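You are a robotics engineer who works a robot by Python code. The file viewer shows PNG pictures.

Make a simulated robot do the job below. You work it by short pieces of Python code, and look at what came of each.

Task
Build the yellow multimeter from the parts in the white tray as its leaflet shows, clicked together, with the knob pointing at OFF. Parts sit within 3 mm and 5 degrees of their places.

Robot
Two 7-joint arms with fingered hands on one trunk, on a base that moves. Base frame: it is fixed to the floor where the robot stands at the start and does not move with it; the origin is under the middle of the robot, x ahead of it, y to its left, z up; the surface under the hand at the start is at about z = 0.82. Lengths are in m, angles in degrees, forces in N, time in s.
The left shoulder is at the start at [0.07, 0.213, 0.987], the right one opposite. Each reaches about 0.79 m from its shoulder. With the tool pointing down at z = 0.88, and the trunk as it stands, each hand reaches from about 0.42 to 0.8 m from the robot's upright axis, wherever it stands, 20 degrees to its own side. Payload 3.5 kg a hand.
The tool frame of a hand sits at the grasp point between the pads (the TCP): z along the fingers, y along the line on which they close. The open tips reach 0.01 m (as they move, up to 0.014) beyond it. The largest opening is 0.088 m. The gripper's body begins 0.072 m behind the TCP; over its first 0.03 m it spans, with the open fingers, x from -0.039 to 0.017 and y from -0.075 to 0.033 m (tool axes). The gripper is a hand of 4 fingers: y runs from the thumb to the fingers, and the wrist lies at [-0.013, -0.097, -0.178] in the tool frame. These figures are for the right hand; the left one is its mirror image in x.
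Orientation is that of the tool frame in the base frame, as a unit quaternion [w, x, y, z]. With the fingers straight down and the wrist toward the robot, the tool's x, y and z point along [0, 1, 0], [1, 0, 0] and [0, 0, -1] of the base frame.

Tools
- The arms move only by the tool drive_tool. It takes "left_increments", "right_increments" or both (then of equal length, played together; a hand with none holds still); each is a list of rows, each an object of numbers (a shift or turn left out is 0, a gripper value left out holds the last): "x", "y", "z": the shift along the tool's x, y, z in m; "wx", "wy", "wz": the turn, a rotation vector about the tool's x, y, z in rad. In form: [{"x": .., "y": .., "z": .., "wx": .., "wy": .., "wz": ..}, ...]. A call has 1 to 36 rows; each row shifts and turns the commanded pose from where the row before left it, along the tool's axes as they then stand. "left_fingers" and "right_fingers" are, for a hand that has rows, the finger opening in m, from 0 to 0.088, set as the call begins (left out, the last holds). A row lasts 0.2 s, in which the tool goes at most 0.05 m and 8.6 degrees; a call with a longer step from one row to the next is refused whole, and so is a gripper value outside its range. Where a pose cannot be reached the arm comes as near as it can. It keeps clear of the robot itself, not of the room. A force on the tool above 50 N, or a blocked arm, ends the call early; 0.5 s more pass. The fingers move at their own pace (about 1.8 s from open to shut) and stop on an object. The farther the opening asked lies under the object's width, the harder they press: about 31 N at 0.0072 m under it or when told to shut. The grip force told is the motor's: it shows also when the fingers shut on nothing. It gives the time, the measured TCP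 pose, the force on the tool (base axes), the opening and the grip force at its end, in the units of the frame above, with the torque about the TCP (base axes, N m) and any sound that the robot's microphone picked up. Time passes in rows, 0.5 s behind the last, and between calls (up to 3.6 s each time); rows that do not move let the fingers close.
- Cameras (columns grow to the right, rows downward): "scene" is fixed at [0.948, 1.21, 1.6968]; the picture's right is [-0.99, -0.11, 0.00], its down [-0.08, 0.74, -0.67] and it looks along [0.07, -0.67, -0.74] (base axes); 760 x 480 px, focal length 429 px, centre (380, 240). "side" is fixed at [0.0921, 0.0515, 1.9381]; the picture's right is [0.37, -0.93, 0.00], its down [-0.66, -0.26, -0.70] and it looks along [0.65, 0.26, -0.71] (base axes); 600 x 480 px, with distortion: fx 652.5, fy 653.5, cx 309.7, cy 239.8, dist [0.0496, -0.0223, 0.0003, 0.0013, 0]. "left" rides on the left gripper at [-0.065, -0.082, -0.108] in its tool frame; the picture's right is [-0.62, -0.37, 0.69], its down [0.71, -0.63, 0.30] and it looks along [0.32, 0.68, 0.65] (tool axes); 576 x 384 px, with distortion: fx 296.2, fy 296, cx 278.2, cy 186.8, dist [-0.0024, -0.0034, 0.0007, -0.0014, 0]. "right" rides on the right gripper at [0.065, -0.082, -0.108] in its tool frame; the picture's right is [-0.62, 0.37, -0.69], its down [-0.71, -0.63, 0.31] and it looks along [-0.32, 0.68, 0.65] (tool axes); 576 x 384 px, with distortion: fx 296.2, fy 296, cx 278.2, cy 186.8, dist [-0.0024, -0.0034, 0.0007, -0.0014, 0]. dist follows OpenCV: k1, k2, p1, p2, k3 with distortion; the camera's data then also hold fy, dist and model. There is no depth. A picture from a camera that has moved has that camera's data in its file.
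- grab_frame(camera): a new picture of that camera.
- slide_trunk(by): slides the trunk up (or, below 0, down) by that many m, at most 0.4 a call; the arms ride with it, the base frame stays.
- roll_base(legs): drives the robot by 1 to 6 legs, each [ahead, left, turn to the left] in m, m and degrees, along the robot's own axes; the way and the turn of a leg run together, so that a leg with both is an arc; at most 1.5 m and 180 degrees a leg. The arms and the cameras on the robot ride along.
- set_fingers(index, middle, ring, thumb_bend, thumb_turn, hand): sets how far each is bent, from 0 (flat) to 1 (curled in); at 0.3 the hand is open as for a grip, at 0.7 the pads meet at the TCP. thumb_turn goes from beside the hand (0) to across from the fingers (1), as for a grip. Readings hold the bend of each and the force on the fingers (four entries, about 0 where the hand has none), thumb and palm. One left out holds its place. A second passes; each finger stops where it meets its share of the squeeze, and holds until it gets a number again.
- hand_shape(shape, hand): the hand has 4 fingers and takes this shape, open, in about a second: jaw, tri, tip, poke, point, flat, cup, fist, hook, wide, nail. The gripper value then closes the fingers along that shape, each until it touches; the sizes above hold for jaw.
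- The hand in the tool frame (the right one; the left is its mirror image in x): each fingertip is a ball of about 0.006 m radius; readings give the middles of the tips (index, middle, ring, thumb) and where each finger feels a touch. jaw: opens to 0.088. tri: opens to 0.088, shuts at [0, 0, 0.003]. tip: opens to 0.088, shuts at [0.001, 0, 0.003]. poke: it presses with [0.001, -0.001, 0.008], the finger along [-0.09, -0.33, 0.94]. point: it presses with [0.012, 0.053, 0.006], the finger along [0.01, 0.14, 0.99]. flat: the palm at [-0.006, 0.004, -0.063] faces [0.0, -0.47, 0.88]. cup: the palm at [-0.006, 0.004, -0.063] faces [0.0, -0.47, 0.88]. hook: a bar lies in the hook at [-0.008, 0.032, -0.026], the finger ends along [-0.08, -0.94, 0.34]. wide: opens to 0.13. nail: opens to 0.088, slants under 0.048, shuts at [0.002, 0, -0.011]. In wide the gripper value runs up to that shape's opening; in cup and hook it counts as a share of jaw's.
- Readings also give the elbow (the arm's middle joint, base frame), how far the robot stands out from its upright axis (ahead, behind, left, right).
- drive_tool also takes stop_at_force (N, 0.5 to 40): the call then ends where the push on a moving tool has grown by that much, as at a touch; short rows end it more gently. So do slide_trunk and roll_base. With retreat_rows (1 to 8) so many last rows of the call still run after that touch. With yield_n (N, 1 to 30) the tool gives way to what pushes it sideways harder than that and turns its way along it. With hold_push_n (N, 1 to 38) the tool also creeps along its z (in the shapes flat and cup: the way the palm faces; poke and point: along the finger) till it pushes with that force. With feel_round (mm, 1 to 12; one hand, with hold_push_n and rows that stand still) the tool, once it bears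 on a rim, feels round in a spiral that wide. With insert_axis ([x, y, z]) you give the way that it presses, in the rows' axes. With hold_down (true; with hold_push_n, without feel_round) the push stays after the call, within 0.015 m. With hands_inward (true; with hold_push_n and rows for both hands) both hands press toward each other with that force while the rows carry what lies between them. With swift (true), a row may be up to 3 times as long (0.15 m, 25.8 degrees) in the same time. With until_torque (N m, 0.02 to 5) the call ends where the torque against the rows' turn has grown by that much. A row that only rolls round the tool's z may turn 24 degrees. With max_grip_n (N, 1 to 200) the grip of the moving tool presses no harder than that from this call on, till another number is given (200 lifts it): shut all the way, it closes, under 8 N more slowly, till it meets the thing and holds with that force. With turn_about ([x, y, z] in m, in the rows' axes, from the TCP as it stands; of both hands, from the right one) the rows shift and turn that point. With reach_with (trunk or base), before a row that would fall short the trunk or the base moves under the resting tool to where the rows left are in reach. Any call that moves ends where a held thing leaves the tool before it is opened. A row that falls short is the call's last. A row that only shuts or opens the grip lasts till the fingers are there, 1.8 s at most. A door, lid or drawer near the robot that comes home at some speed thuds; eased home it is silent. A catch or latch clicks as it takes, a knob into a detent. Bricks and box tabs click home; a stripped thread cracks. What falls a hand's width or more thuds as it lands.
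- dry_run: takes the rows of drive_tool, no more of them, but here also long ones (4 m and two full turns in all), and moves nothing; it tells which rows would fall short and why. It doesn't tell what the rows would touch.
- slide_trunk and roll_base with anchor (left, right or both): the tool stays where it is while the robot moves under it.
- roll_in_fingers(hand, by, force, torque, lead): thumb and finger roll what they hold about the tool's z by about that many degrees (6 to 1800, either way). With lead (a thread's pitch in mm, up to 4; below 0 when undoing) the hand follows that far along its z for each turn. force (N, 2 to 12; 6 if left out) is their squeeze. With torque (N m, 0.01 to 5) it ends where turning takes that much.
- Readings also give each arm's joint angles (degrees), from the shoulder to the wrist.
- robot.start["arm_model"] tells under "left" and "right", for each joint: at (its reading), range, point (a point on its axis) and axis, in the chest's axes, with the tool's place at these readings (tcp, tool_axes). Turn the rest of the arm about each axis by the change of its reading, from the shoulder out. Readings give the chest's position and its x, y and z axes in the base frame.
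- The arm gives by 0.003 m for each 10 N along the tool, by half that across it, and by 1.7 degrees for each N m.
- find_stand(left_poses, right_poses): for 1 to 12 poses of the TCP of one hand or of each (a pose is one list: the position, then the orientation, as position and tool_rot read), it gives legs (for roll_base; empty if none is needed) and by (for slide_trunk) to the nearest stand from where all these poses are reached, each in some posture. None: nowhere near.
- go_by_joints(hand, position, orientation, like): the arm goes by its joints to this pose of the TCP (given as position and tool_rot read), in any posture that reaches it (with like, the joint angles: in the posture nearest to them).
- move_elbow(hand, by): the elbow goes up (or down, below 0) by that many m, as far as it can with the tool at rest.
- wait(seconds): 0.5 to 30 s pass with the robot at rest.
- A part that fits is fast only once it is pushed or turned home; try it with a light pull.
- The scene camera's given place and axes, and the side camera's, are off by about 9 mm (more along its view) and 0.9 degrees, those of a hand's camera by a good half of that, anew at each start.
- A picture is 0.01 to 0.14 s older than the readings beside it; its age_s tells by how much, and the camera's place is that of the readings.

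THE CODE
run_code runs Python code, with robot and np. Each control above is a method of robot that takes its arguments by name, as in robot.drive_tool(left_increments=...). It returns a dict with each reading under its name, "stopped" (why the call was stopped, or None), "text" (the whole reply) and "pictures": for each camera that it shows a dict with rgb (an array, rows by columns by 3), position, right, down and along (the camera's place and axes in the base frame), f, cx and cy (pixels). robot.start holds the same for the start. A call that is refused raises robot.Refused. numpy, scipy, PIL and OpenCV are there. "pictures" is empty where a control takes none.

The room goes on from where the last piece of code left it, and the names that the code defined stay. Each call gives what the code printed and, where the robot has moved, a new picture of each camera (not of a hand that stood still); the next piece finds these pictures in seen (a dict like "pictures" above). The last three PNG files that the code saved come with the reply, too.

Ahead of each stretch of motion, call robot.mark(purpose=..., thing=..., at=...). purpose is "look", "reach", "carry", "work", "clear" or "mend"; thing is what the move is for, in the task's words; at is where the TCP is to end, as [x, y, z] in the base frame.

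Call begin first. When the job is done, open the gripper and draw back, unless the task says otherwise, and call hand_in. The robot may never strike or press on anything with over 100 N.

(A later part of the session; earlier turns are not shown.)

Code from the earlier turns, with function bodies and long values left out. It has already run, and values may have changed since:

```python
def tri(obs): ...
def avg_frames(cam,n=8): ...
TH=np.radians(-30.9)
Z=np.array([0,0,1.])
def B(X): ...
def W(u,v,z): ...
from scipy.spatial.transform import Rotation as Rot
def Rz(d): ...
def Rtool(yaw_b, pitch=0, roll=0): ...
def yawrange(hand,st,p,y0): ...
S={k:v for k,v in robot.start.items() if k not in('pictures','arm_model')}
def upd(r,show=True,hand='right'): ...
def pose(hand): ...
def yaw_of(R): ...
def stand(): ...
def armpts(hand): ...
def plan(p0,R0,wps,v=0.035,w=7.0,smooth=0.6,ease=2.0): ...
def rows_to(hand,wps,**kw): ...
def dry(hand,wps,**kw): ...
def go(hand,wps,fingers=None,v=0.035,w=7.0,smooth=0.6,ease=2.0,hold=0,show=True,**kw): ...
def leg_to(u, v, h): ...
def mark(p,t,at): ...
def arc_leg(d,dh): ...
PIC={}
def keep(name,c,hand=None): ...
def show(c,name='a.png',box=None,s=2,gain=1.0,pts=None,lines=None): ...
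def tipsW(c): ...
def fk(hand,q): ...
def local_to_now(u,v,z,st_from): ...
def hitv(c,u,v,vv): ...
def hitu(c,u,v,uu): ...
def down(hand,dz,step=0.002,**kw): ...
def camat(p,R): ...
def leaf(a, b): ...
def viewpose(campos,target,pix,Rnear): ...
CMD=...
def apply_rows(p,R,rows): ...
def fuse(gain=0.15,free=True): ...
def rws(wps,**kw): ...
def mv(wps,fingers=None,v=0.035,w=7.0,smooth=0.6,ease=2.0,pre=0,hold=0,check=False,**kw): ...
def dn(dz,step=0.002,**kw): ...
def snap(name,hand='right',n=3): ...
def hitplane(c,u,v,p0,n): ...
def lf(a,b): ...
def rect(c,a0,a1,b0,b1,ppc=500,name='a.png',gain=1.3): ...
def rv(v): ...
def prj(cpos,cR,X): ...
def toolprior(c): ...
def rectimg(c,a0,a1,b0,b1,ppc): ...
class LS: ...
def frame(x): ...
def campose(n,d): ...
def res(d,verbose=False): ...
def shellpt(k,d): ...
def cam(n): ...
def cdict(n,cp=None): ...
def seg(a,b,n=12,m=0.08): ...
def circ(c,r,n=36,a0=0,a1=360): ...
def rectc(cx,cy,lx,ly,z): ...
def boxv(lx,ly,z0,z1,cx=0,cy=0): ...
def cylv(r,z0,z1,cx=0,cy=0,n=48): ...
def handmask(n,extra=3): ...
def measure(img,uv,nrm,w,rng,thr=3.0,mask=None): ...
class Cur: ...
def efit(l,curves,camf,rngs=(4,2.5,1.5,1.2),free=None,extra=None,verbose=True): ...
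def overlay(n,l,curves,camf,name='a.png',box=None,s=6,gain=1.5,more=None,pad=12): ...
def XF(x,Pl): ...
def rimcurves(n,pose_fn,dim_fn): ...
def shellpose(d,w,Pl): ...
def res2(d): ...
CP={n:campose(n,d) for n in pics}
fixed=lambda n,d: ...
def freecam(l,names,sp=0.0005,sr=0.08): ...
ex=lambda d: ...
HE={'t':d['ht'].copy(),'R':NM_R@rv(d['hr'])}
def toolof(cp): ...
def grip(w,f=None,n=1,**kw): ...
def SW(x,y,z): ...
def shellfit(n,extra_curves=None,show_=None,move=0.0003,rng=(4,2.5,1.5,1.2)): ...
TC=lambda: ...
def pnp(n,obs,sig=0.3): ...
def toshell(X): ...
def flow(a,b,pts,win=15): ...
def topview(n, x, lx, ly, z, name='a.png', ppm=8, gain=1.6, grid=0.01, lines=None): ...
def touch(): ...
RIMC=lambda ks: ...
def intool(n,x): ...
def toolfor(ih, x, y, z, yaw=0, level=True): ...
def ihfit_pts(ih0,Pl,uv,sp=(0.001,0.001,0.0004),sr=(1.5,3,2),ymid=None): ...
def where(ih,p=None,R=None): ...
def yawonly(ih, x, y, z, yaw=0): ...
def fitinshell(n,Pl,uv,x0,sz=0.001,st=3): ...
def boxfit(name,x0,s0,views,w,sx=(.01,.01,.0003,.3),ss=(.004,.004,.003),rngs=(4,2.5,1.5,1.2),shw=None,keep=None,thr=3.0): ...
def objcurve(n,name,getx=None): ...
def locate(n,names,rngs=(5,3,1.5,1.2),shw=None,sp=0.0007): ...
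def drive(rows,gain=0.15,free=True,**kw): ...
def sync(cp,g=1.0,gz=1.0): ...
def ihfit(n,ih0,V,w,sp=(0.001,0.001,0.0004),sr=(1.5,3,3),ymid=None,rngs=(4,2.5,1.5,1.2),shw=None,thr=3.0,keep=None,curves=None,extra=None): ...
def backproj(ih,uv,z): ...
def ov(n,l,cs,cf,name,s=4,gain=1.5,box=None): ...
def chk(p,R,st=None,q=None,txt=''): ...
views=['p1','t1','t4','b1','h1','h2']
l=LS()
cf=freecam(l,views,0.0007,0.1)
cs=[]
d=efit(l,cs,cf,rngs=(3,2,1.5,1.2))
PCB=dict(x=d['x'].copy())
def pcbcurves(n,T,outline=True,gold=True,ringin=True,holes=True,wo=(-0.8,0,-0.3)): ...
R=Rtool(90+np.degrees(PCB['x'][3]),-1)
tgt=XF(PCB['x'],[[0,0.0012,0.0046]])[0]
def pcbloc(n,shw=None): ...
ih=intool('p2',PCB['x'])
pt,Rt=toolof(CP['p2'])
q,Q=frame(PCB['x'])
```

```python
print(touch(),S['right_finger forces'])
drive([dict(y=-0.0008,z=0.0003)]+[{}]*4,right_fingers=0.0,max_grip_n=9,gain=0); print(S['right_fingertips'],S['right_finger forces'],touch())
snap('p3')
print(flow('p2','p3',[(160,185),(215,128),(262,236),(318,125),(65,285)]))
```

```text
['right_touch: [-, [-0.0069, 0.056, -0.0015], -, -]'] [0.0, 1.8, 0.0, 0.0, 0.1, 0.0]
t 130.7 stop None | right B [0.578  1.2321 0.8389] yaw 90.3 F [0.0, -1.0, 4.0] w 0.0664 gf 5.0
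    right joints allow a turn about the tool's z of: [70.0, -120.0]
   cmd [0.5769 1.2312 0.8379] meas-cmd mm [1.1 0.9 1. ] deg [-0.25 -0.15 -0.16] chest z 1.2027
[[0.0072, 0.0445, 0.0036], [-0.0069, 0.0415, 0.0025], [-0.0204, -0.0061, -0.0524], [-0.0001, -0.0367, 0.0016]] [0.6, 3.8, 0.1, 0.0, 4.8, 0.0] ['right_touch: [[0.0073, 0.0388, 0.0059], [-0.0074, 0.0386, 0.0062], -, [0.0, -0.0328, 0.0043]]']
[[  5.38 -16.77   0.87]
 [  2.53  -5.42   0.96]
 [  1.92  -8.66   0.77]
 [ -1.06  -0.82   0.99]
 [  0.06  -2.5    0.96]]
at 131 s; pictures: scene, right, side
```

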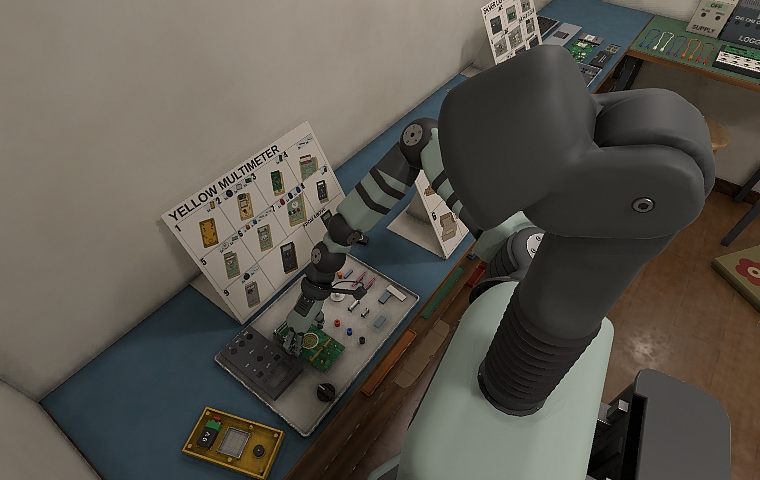

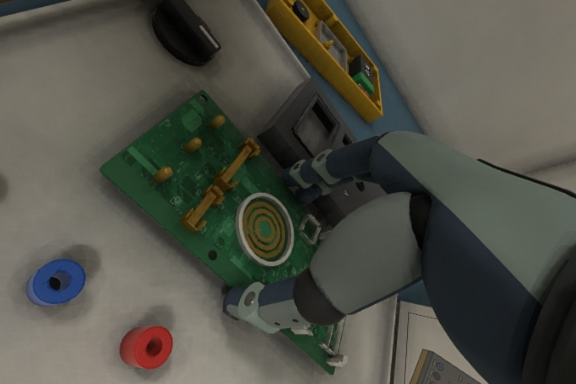

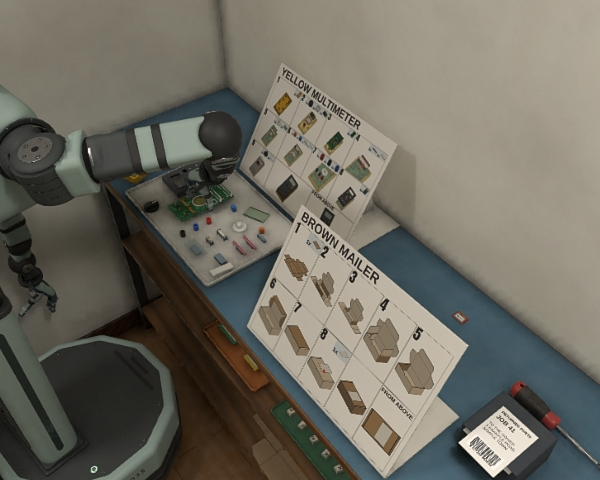

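```python
def pcbfit6(n,ih0,shw=None,rngs=(5,3,2,1.2),sp=(0.003,0.003,0.002),sr=(3,3,4),**kw):
    return ihfit(n,ih0,None,None,sp=sp,sr=sr,rngs=rngs,curves=lambda n,T:pcbcurves(n,T,**kw),shw=None)
ih0=ihfit_pts(ih,np.array([[-0.020,-0.0312,0],[-0.072,0.0312,0],[-0.0028,0,0],[-0.076,-0.036,0]]),[(213,255.3),(202.3,97.3),(264.5,230),(99,168)],sp=(.003,.003,.002),sr=(3,3,5))
ih3=pcbfit6('p3',ih0)
print(Rot.from_matrix(ih[1].T@ih3[1]).as_euler('xyz',degrees=True),(ih3[0]-ih[0])*1e3)
T=lambda Pl:Pl@ih3[1].T+ih3[0]
show(PIC['p3'],'a.png',(80,70,370,384),3.4,1.5,lines=[prj(HE['t'],HE['R'],T(x)) for x in [rectc(0,0,.152,.0722,0)[[0,1,2,3,0]],circ([-0.0028,0,0.0028],0.0194,40)]])
print('tips in pcb',((np.array(S['right_fingertips'])-ih3[0])@ih3[1]*1e3).round(1))
```

```text
in hand [1.53 3.35 5.75] [ 0.88  1.78 -0.74] sd [0.08 0.21 0.27] [0.3  0.31 0.14] res [ 0.3  0.4  0.3  0.3 -0.3 -0.9 -0.3 -0.1]
  fit p3 n 309 med|e| 0.17 rms 0.33
   in hand [1.58 3.78 5.48] [-0.69 -1.64  0.64] sd [0.02 0.04 0.05] [0.08 0.06 0.03]
[-0.1895  0.1421  0.1021] [0.9775 5.3097 1.079 ]
tips in pcb [[ -5.5  40.7   2.8]
 [  8.6  37.6   3.8]
 [ 22.  -11.3  57.6]
 [  1.6 -40.6   2.9]]
at 131 s; pictures: a.png
```

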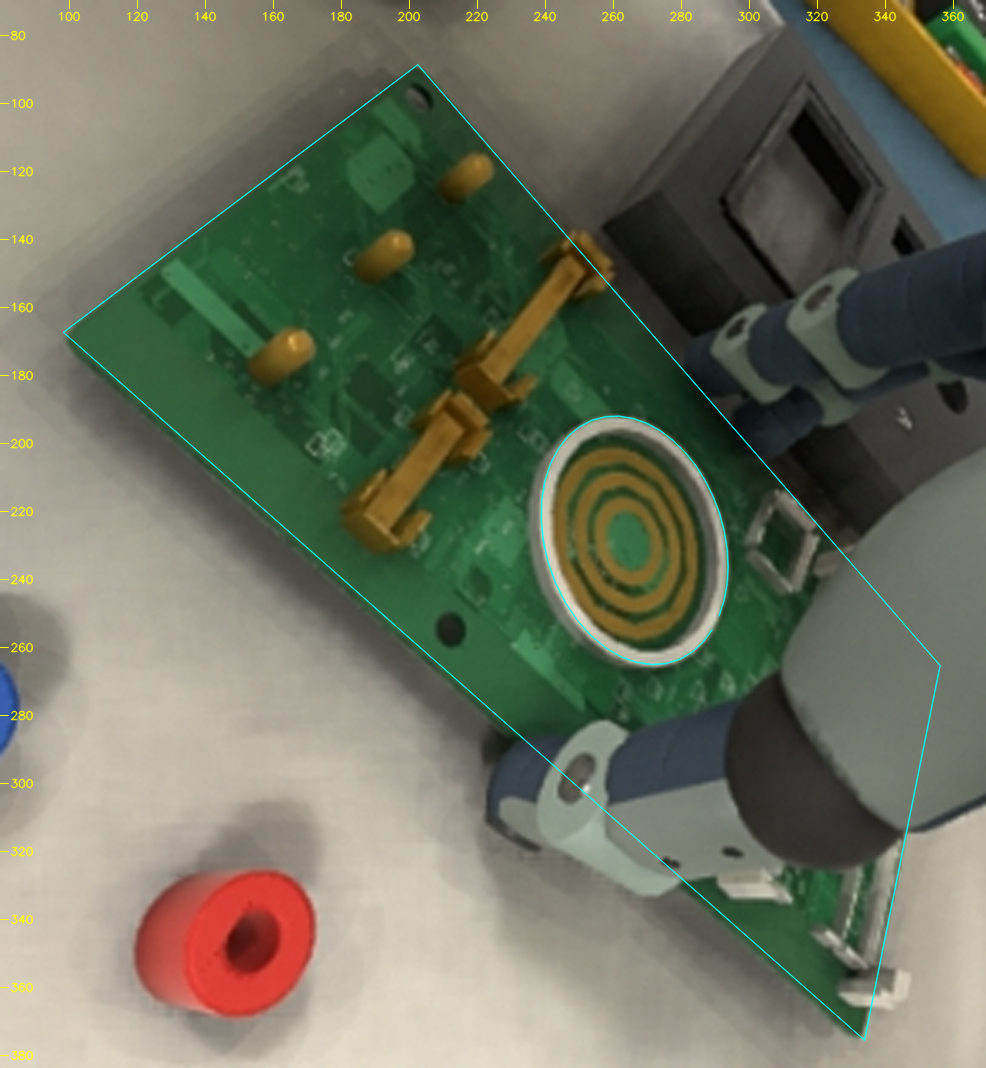

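```python
mark('mend','circuit board',CMD['p']+W(0,-0.001,-0.002)-W(0,0,0))
drive([dict(y=-0.0022,z=-0.0004),dict(y=-0.0022)],gain=0)
snap('p4'); ih4=pcbfit6('p4',ih3)
print('tips in pcb',((np.array(S['right_fingertips'])-ih4[0])@ih4[1]*1e3).round(1), touch())
pm,Rm=pose('right'); print(B(pm+Rm@ih4[0]))
```

```text
t 131.6 stop None | right B [0.5773 1.2274 0.8409] yaw 90.3 F [-0.7, 0.8, 5.3] w 0.0694 gf 6.2
    right joints allow a turn about the tool's z of: [70.0, -120.0]
   cmd [0.5769 1.2268 0.8382] meas-cmd mm [0.4 0.6 2.7] deg [-0.1  -0.23 -0.16] chest z 1.2027
  fit p4 n 305 med|e| 0.17 rms 0.35
   in hand [1.18 6.61 6.96] [2.16 0.05 0.02] sd [0.02 0.04 0.05] [0.07 0.06 0.04]
tips in pcb [[ -5.9  37.6   5.7]
 [ 10.   33.8   6.3]
 [ 21.9 -15.1  58.1]
 [  1.  -40.6   1.3]] ['right_touch: [[0.0061, 0.0425, 0.0079], [-0.0086, 0.0416, 0.0091], -, [0.0003, -0.03, 0.0052]]']
[0.5761 1.2341 0.834 ]
at 132 s; pictures: scene, side
```

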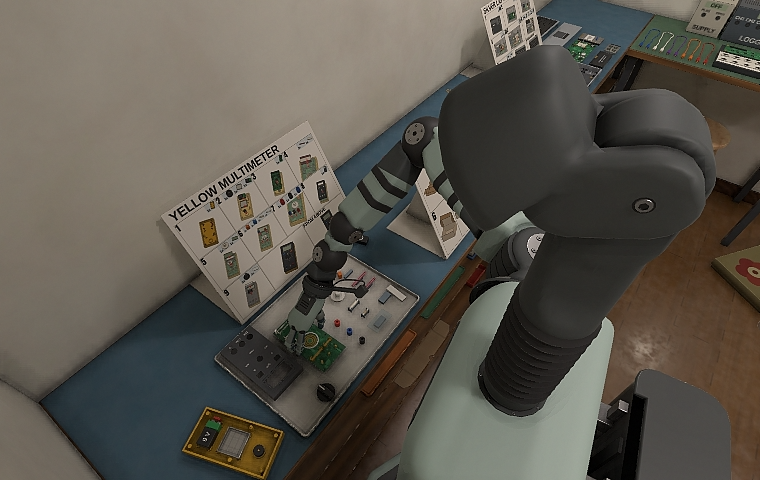

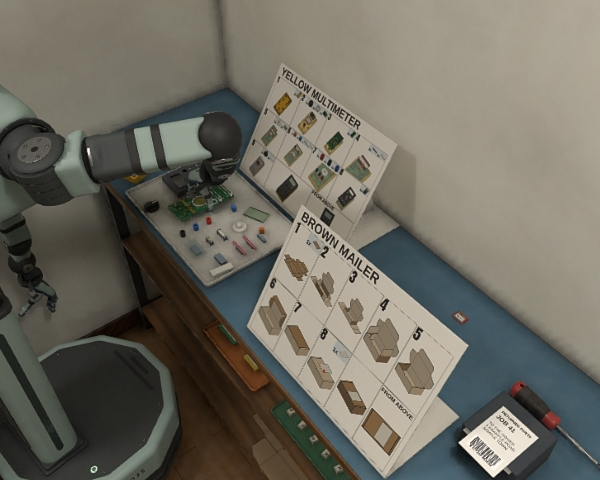

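```python
R=Rtool(90.4,-0.7)
mv([(W(0.5765,1.2326,0.8405),R)],fingers=0.081,v=0.003,hold=2,gain=0)
snap('p5'); ih5=pcbfit6('p5',(ih[0]+[0,0.003,0.002],ih[1]))
print('tips in pcb',((np.array(S['right_fingertips'])-ih5[0])@ih5[1]*1e3).round(1), touch())
pm,Rm=pose('right'); print(B(pm+Rm@ih5[0]), Rot.from_matrix(Rz(np.degrees(TH)).T@Rm@ih5[1]).as_euler('xyz',degrees=True))
T=lambda Pl:Pl@ih5[1].T+ih5[0]
show(PIC['p5'],'a.png',(80,70,370,384),3,1.5,lines=[prj(HE['t'],HE['R'],T(x)) for x in [rectc(0,0,.152,.0722,0)[[0,1,2,3,0]],circ([-0.0028,0,0.0028],0.0194,40)]])
```

```text
t 134.1 stop None | right B [0.5773 1.2335 0.8409] yaw 90.3 F [-0.5, 0.0, -0.3] w 0.0787 gf 0.2
    right joints allow a turn about the tool's z of: [70.0, -120.0]
   cmd [0.5765 1.2326 0.8405] meas-cmd mm [0.8 0.9 0.4] deg [-0.25 -0.35 -0.1 ] chest z 1.2027
  fit p5 n 108 med|e| 0.15 rms 0.37
   in hand [1.91 1.86 4.86] [-5.21  0.93 -0.38] sd [0.03 0.07 0.11] [0.24 0.1  0.05]
tips in pcb [[ -5.5  44.7  -0.9]
 [  9.4  44.4  -1.7]
 [ 22.7  -4.4  52.7]
 [  1.  -48.5   6. ]] []
[0.5754 1.2354 0.836 ] [4.5373 0.3295 0.7881]
at 134 s; pictures: scene, right, side, a.png
```

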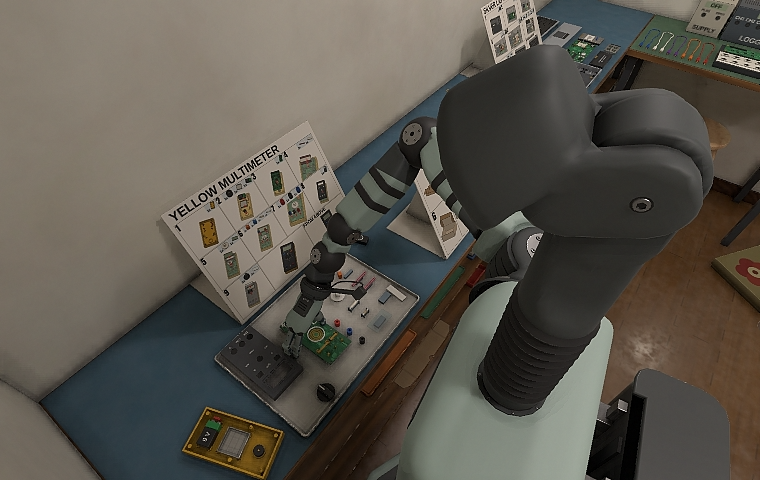

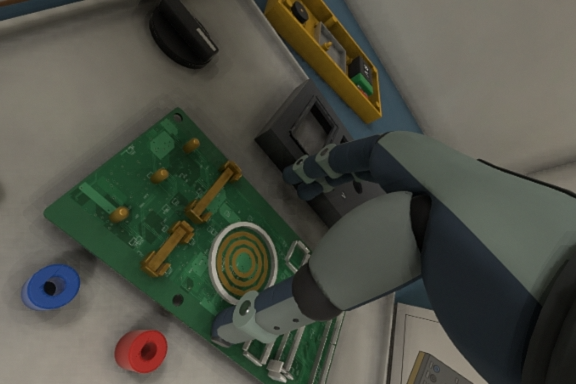

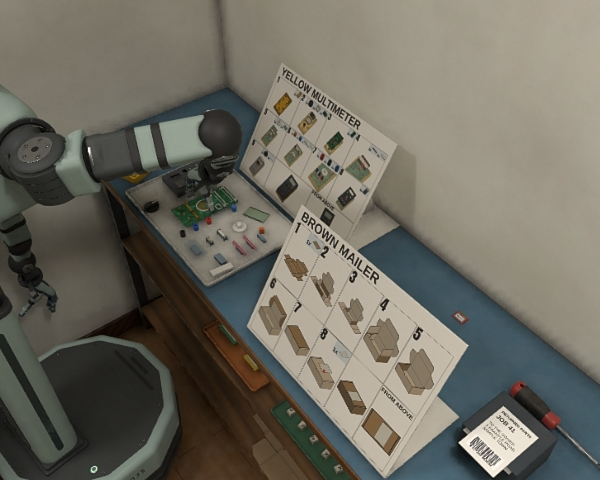

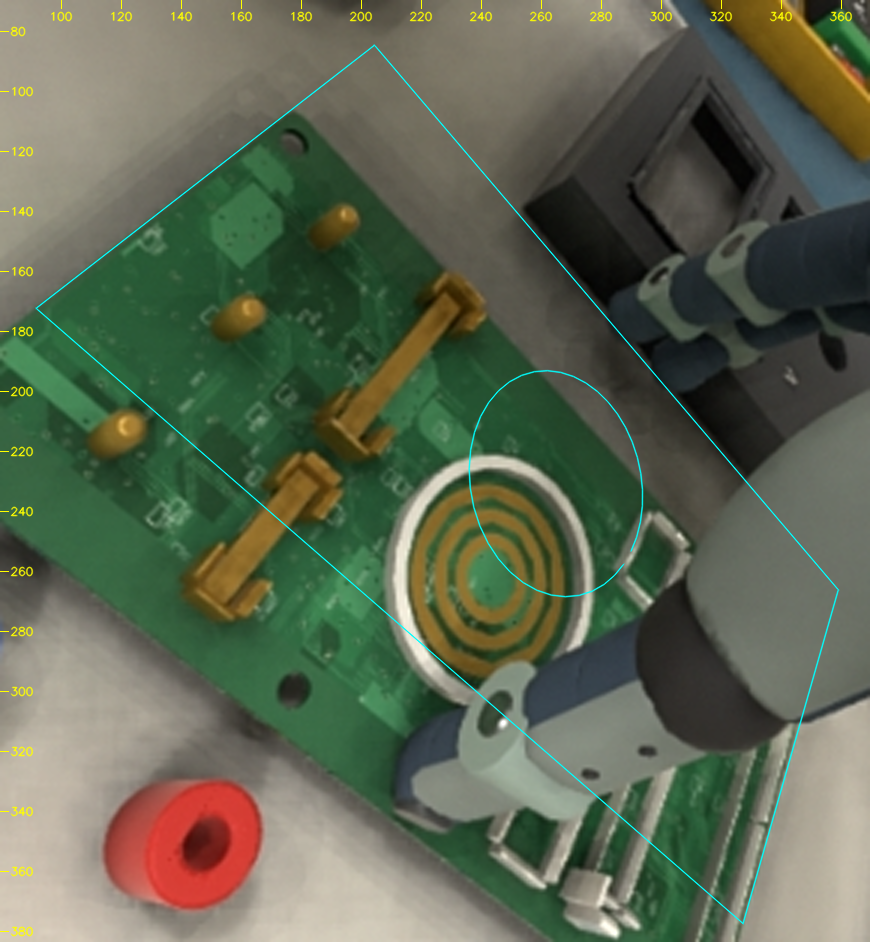

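```python
ih0=ihfit_pts((ih[0]+[0,-0.015,0.003],ih[1]),np.array([[-0.020,-0.0312,0],[-0.072,0.0312,0],[-0.0028,0,0],[-0.076,-0.036,0]]),[(177.7,299.7),(177.5,117.5),(243,263),(42,213)],sp=(.01,.01,.005),sr=(5,5,8))
ih5=pcbfit6('p5',ih0)
print('tips in pcb',((np.array(S['right_fingertips'])-ih5[0])@ih5[1]*1e3).round(1), touch())
pm,Rm=pose('right'); print(B(pm+Rm@ih5[0]), Rot.from_matrix(Rz(np.degrees(TH)).T@Rm@ih5[1]).as_euler('xyz',degrees=True))
T=lambda Pl:Pl@ih5[1].T+ih5[0]
show(PIC['p5'],'a.png',(0,70,370,384),3,1.5,lines=[prj(HE['t'],HE['R'],T(x)) for x in [rectc(0,0,.152,.0722,0)[[0,1,2,3,0]],circ([-0.0028,0,0.0028],0.0194,40)]])
c=avg_frames('side',6); show(c,'b.png',(130,150,280,260),7,1.2)
```

```text
in hand [  1.51 -17.91   8.74] [-3.74  1.43 -0.54] sd [0.07 0.13 0.28] [0.38 0.4  0.12] res [ 0.2  0.1  0.4  0.3 -0.2 -0.6 -0.3 -0. ]
  fit p5 n 327 med|e| 0.28 rms 0.42
   in hand [  1.89 -17.68   8.56] [-0.73  0.42 -0.2 ] sd [0.02 0.03 0.05] [0.08 0.05 0.03]
tips in pcb [[ -5.1  64.5   2.1]
 [  9.8  64.    1.6]
 [ 22.   14.5  55.5]
 [  0.8 -28.8   8. ]] []
[0.5755 1.2159 0.8322] [3.8112 1.235  1.1784]
at 134 s; pictures: a.png, b.png
```

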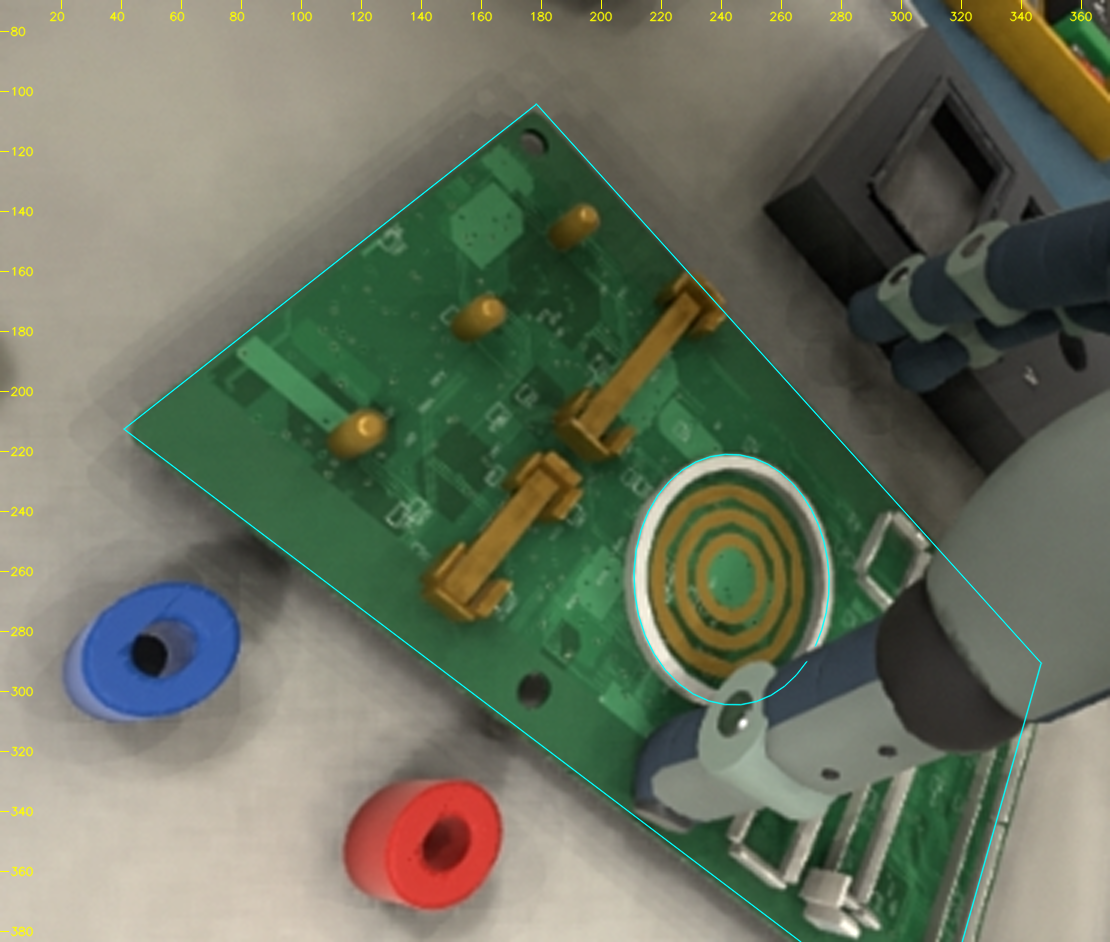

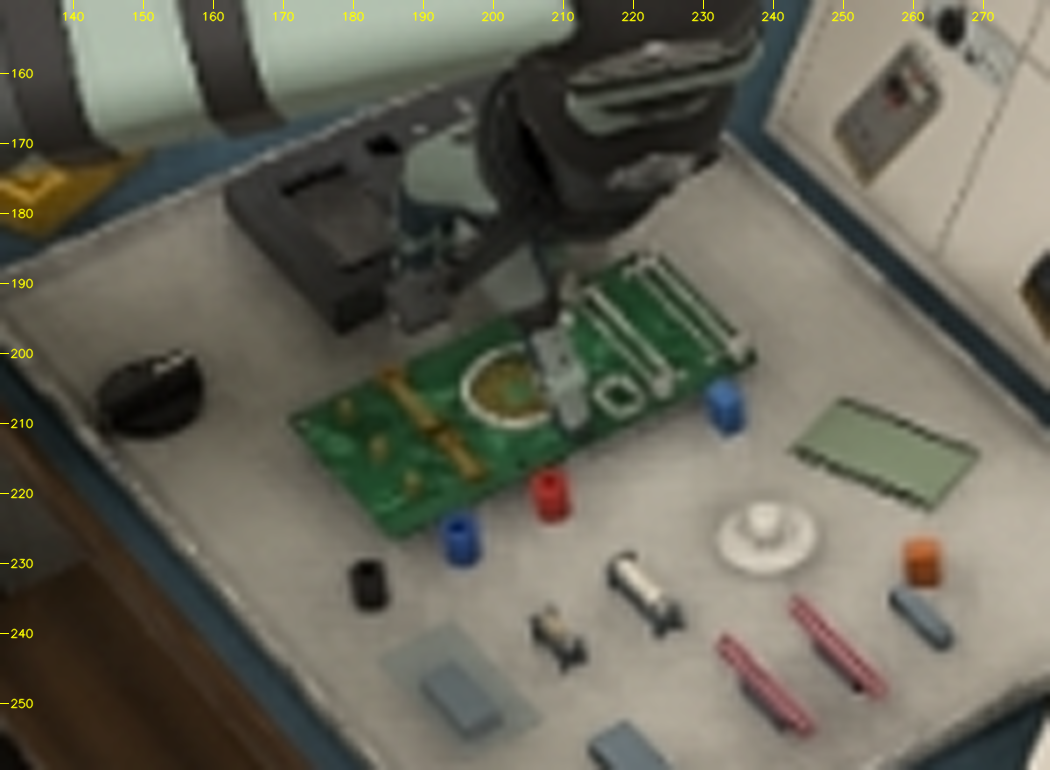

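```python
snap('p6',n=4)
print(flow('p5','p6',[(120,215),(192,145),(243,263),(178,300),(50,288)]))
l=LS(); l.add('t',ih5[0],0.005); l.add('r',[0,0,0],0.2); cf=lambda n,d:(HE['t'],HE['R'])
T=lambda d,Pl: np.asarray(Pl)@(rv(d['r'])@ih5[1]).T+d['t']
cs=pcbcurves('p6',T)+[Cur('p6',lambda d:T(d,circ([-0.072,0.0312,0],0.0022,12)),(1,-2,0))]
d=efit(l,cs,cf,rngs=(4,3,2,1.5,1.2,1.2)); ih6=(d['t'].copy(),rv(d['r'])@ih5[1]); print(d['t']*1e3,np.degrees(d['r']))
print(B(pm+Rm@ih6[0]), Rot.from_matrix(Rz(np.degrees(TH)).T@Rm@ih6[1]).as_euler('xyz',degrees=True))
ov('p6',l,cs,cf,'a.png',4,1.7,(30,90,330,384))
show(PIC['b3'],'b.png',(270,20,420,190),6,2.2)
c=avg_frames('scene',6); show(c,'c.png',(250,280,400,410),7,1.5)
```

```text
[[-0.01  0.11  1.  ]
 [-0.04  0.03  1.  ]
 [-0.05  0.02  0.99]
 [ 0.    0.01  1.  ]
 [ 0.01  0.    1.  ]]
  fit p6 n 332 med|e| 0.29 rms 0.41
[  1.8803 -17.6588   8.6391] [ 0.0567 -0.0583  0.0174]
[0.5755 1.2159 0.8321] [3.7537 1.1776 1.159 ]
at 134 s; pictures: a.png, b.png, c.png
```

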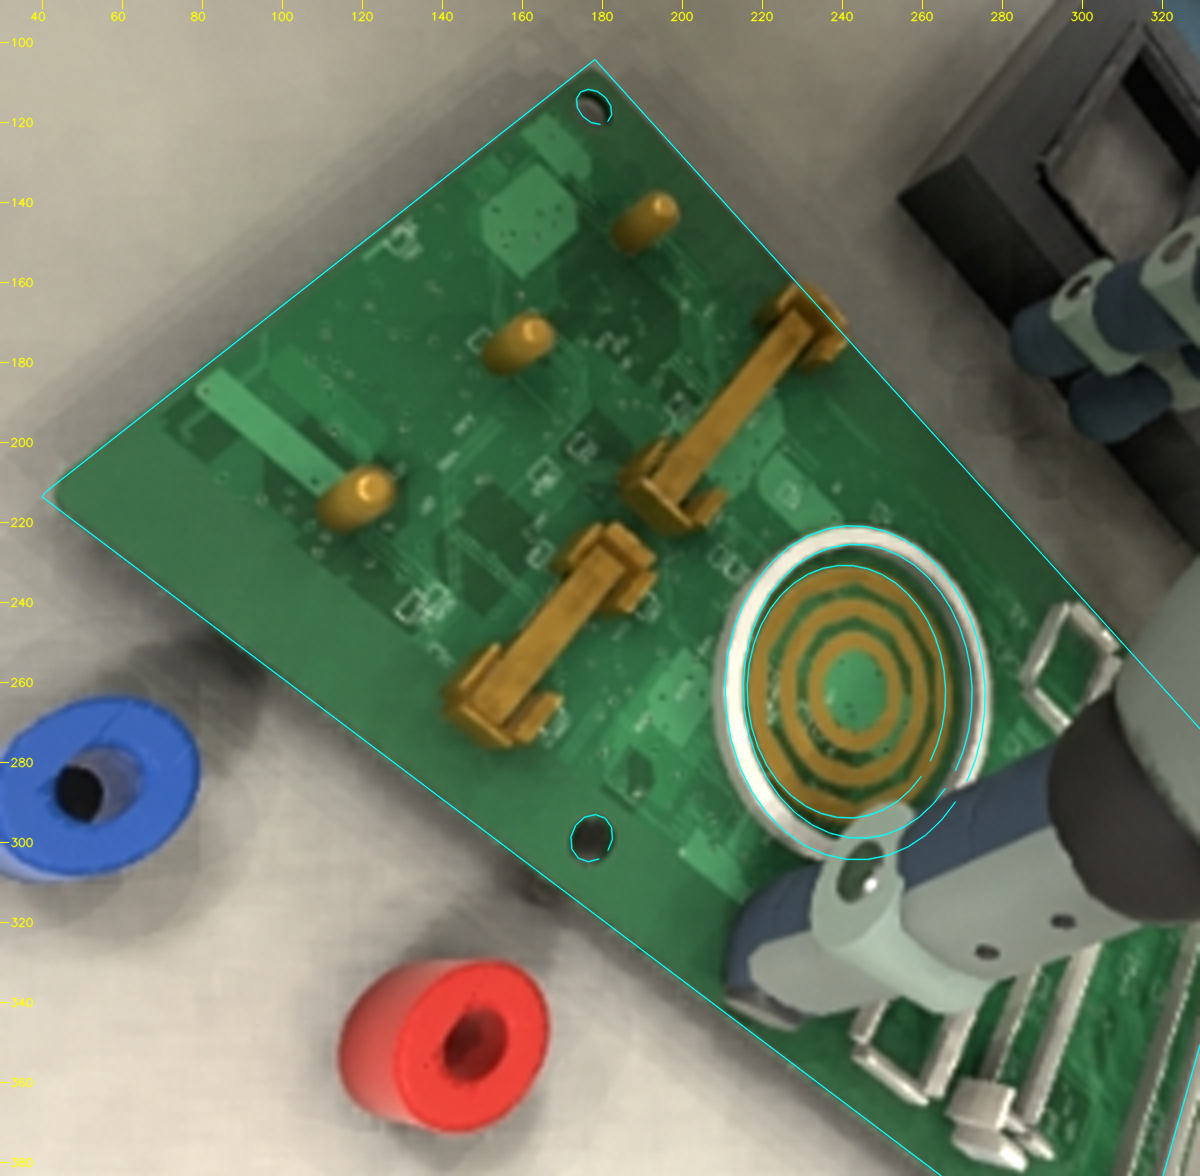

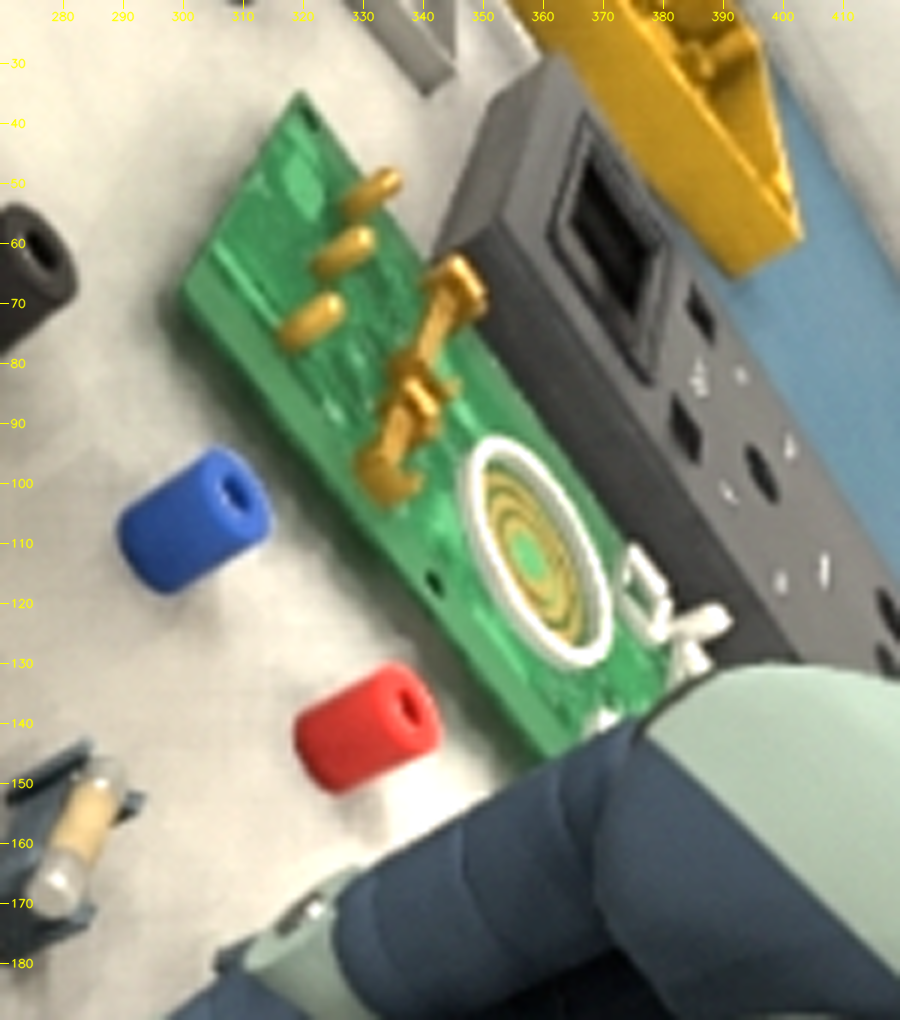

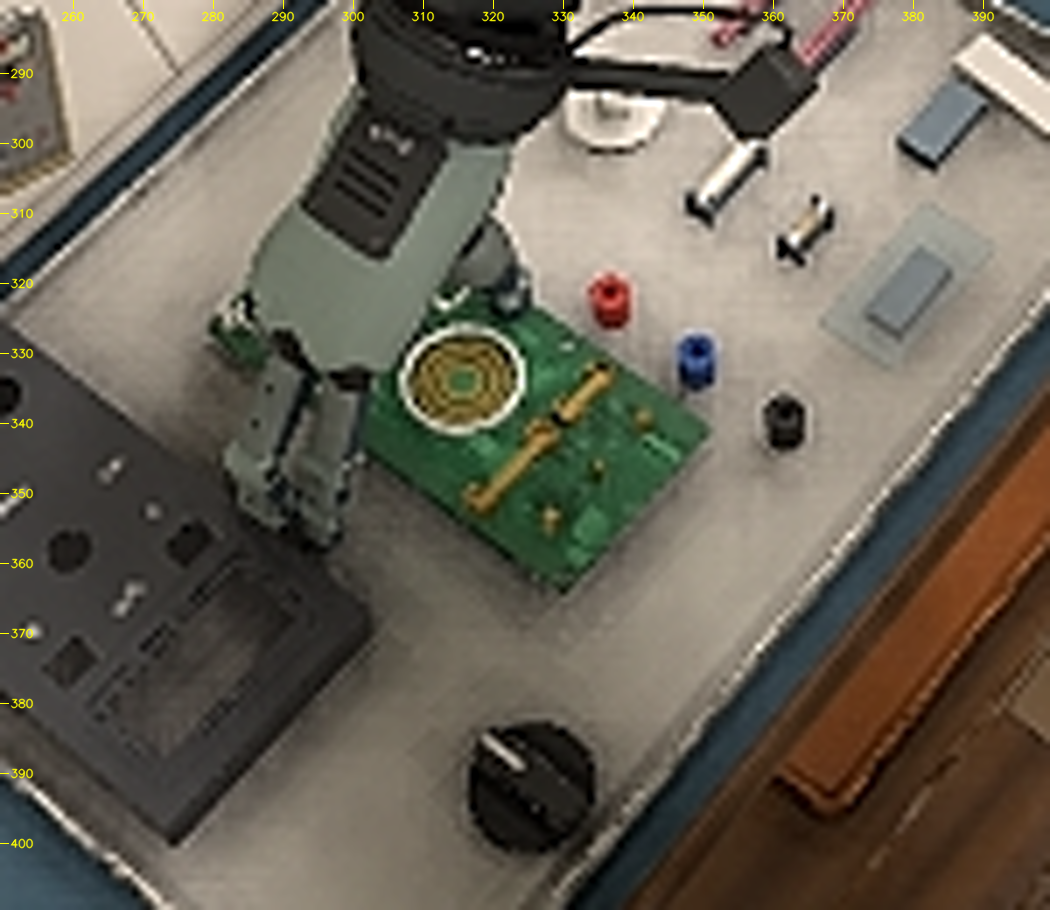

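```python
mark('mend','circuit board',W(0.5765,1.2165,0.853))
mv([(CMD['p']+Z*0.008,CMD['R']),(W(0.5765,1.2165,0.853),Rtool(90.8,-0.7))],fingers=0.086,v=0.008,gain=0.3,smooth=0.4)
snap('p7')
def pcbfree(n,x0,shw=None,tilt=2):
    # PCB pose in the bench frame, with tilt
    l=LS(); l.add('x',x0,[.01,.01,.003,.1]); l.add('r',[0,0],np.radians(tilt))
    T=lambda d,Pl: XF(d['x'],np.asarray(Pl)@rv([*d['r'],0]).T)
    cs=pcbcurves(n,T)+[Cur(n,lambda d:T(d,circ([-0.072,0.0312,0],0.0022,12)),(1,-2,0))]
    d=efit(l,cs,fixed,rngs=(8,5,3,2,1.5,1.2)); print('   pcb',d['x'].round(4),'tilt',np.degrees(d['r']).round(2))
    if shw: ov(n,l,cs,fixed,shw,None,1.7)
    return d
d=pcbfree('p7',[0.5755,1.2159,0.8336,0.02],'a.png'); print(S['right_fingertips'])
```

```text
t 135.8 stop None | right B [0.5771 1.2178 0.8526] yaw 90.8 F [0.7, 0.5, 0.5] w 0.082 gf 0.1
    right joints allow a turn about the tool's z of: [70.0, -120.0]
   cmd [0.5765 1.2165 0.853 ] meas-cmd mm [ 0.6  1.3 -0.4] deg [-0.02 -0.29 -0.03] chest z 1.2027
  fit p7 n 375 med|e| 0.16 rms 0.34
   pcb [0.5756 1.216  0.8332 0.0125] tilt [-0.35 -0.13]
[[0.0066, 0.0464, 0.0039], [-0.0081, 0.0497, 0.003], [-0.0215, -0.0061, -0.0471], [-0.0003, -0.0492, 0.0027]]
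at 136 s; pictures: scene, right, side, a.png
```

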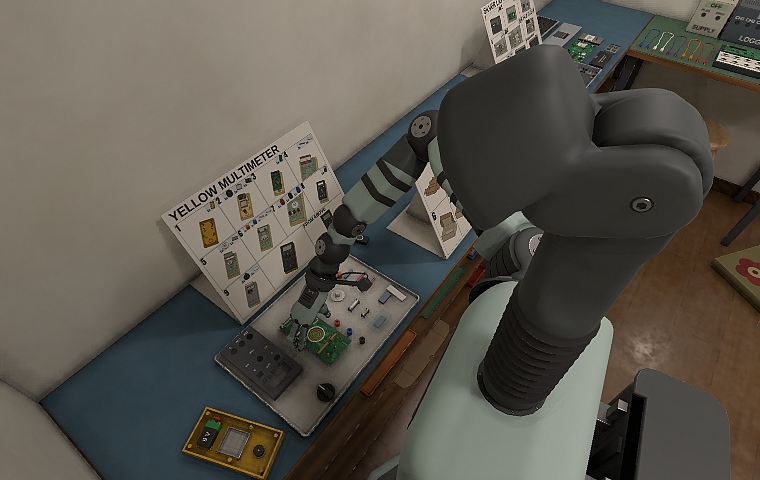

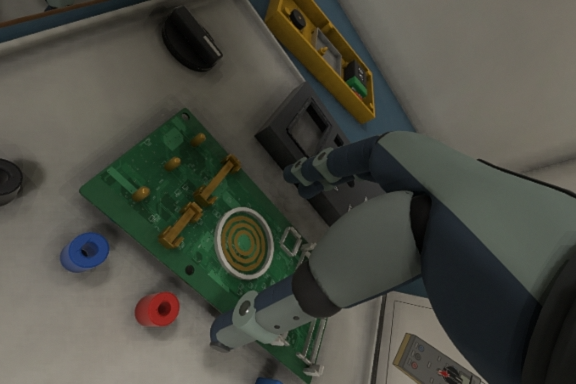

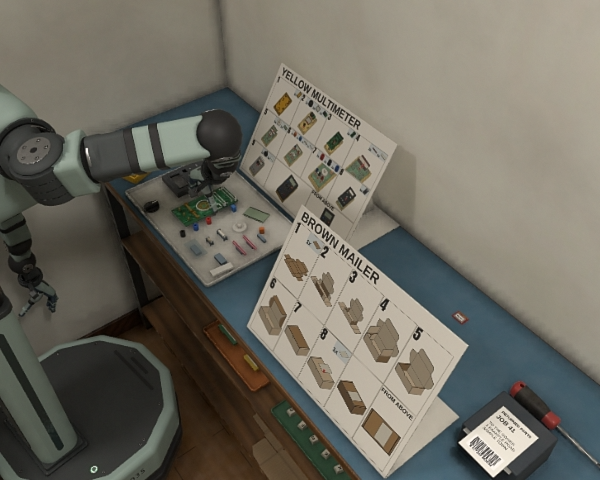

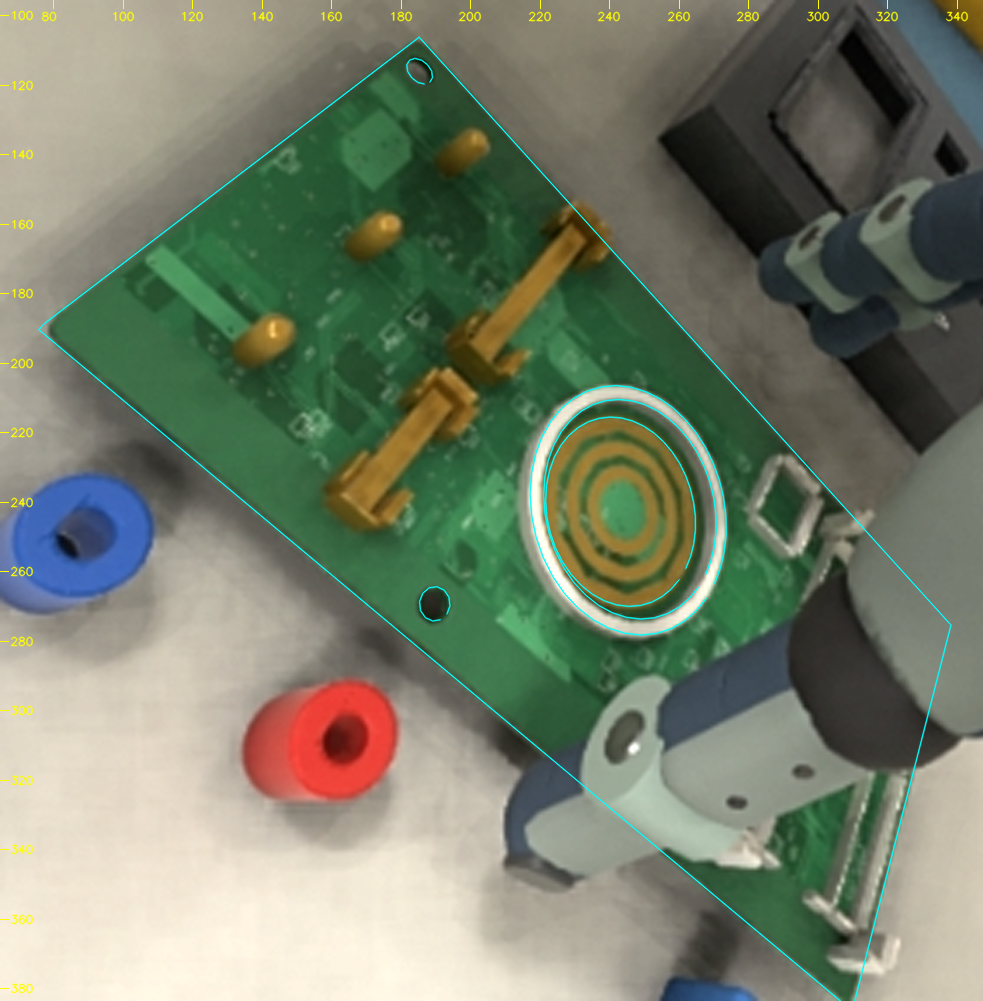

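```python
print('red',B(tri([(cdict('p7'),163.5,308.5),(cdict('p1'),134,345),(cdict('b1'),311,151.5)])[0]))
PCB['x']=np.array([0.5756,1.216,0.8334,0.0125])
mark('reach','circuit board',XF(PCB['x'],[[0,0.001,0.0025]])[0])
pcbloc('p7'); sync(CP['p7'],0.7,0.7)
R=Rtool(90.7,-0.8); tgt=XF(PCB['x'],[[0.001,0.0008,0.0024]])[0]
mv([(tgt,R)],v=0.008,stop_at_force=2.5,gain=0)
snap('p8'); pcbloc('p8')
pt,Rt=toolof(CP['p8']); q,Q=frame(PCB['x']); print('tips in pcb',((np.array(S['right_fingertips'])@Rt.T+pt-q)@Q*1e3).round(1),touch())
```

```text
red [0.5547 1.1633 0.8386]
  fit p7 n 364 med|e| 0.16 rms 0.33
   sync mm [-0.02  0.75  0.01] deg [0.22 0.03 0.04]
t 137.3 stop None | right B [0.5764 1.216  0.8351] yaw 90.8 F [0.0, -0.6, 1.0] w 0.082 gf 0.0
    right joints allow a turn about the tool's z of: [70.0, -120.0]
   cmd [0.5766 1.2168 0.8358] meas-cmd mm [-0.2 -0.8 -0.7] deg [-0.12 -0.3   0.07] chest z 1.2027
  fit p8 n 332 med|e| 0.18 rms 0.34
tips in pcb [[ -5.1  47.3  -0.6]
 [  9.6  50.7   0.4]
 [ 23.1  -5.9  49.5]
 [  2.1 -48.2  -1. ]] []
at 137 s; pictures: scene, right, side
```

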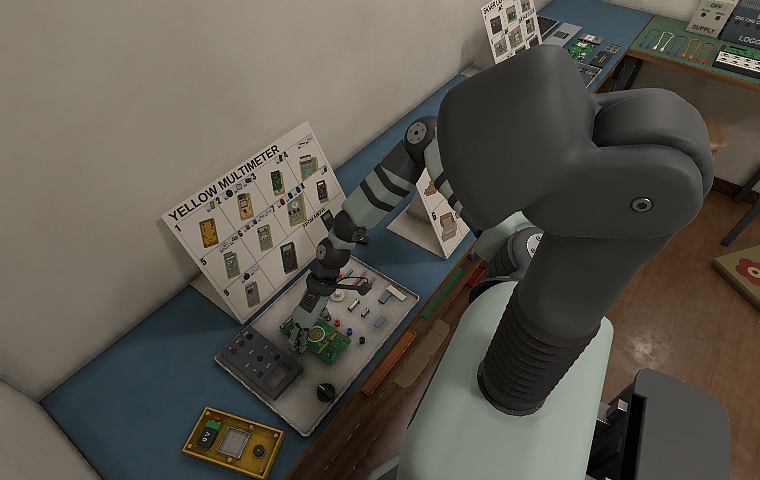

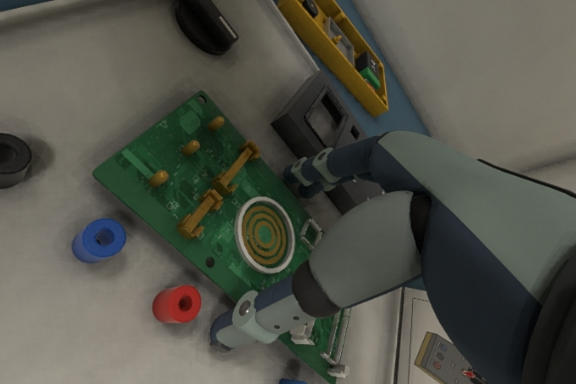

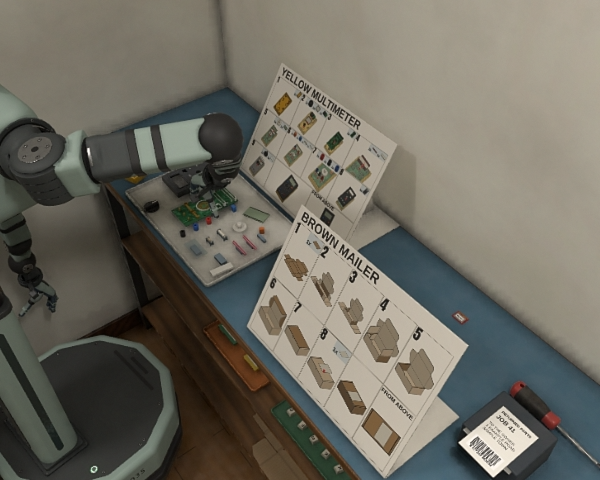

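```python
grip(0.0,7); print(touch())
snap('p9'); ih9=pcbfit6('p9',intool('p8',PCB['x']))
print('tips in pcb',((np.array(S['right_fingertips'])-ih9[0])@ih9[1]*1e3).round(1))
```

```text
t 138.4 stop None | right B [0.5764 1.216  0.8351] yaw 90.8 F [-0.3, -0.2, -0.7] w 0.0699 gf 7.2
    right joints allow a turn about the tool's z of: [70.0, -120.0]
   cmd [0.5766 1.2168 0.8358] meas-cmd mm [-0.2 -0.8 -0.7] deg [-0.12 -0.3   0.07] chest z 1.2027
   tips [[0.007, 0.0405, 0.0035], [-0.0074, 0.041, 0.0024], [-0.0215, -0.0061, -0.0471], [-0.0003, -0.0413, 0.0027]] ff [2.3, 1.2, 0.1, 0.0, 3.5, 0.0]
['right_touch: [[0.0066, 0.0361, 0.0027], [-0.0083, 0.0356, 0.0032], -, [-0.0003, -0.0361, 0.002]]']
  fit p9 n 328 med|e| 0.16 rms 0.33
   in hand [1.8  0.46 2.5 ] [ 0.1  -0.02 -0.78] sd [0.02 0.04 0.05] [0.07 0.05 0.03]
tips in pcb [[ -4.8  40.1  -0.3]
 [  9.6  40.4   0.8]
 [ 23.2  -7.7  49.5]
 [  1.7 -41.8  -1. ]]
at 138 s; pictures: scene, right, side
```

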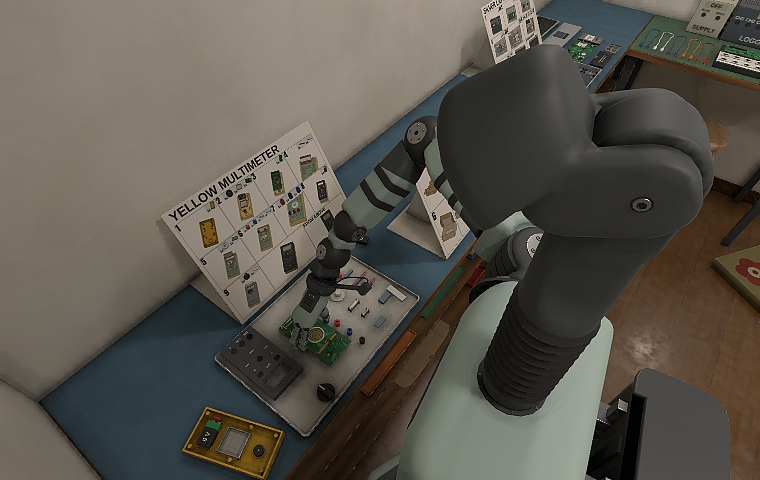

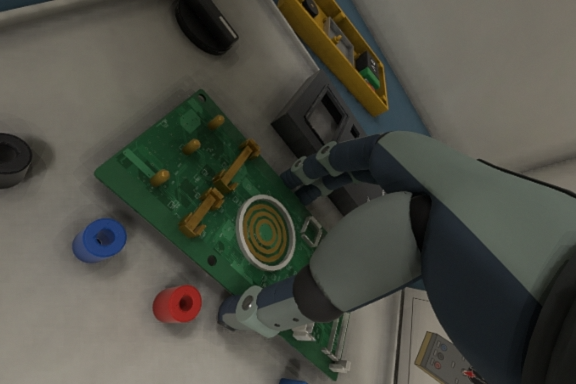

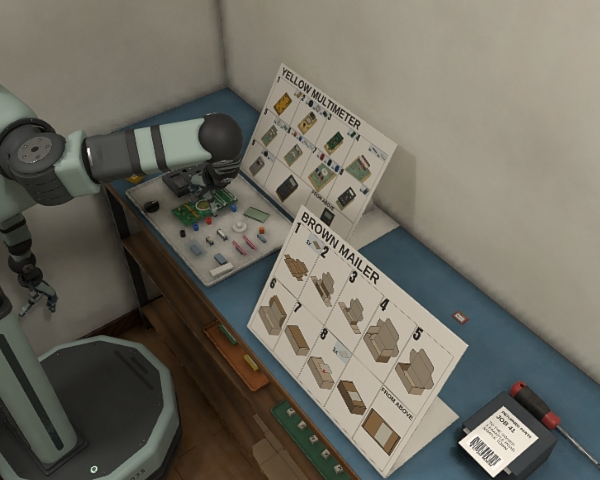

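```python
hov=toolfor(ih9,0,0,0.034)
mark('carry','circuit board',toolfor(ih9,0,0,0.025)[0])
mv([(CMD['p']+Z*0.03,CMD['R'])],v=0.01,gain=0.2); print(S['right_finger forces'],touch())
snap('p10'); ih10=pcbfit6('p10',ih9)
print('tips in pcb',((np.array(S['right_fingertips'])-ih10[0])@ih10[1]*1e3).round(1))
```

```text
t 139.9 stop None | right B [0.577  1.2163 0.8673] yaw 90.9 F [-0.3, 0.2, -0.2] w 0.0689 gf 7.6
    right joints allow a turn about the tool's z of: [70.0, -120.0]
   cmd [0.5766 1.2168 0.8658] meas-cmd mm [ 0.4 -0.5  1.5] deg [-0.2  -0.44  0.18] chest z 1.2027
[3.7, 2.6, 0.1, 0.0, 6.2, 0.1] ['right_touch: [[0.0068, 0.0363, 0.0028], [-0.0068, 0.036, 0.0028], -, [-0.0008, -0.0359, 0.0016]]']
  fit p10 n 309 med|e| 0.13 rms 0.32
   in hand [1.84 0.84 2.67] [-0.56  1.23  0.09] sd [0.02 0.04 0.05] [0.08 0.06 0.03]
tips in pcb [[ -5.1  39.5  -0.7]
 [  9.6  40.1   0.8]
 [ 21.6  -5.6  58.2]
 [  1.  -40.8  -0.6]]
at 140 s; pictures: scene, right, side
```

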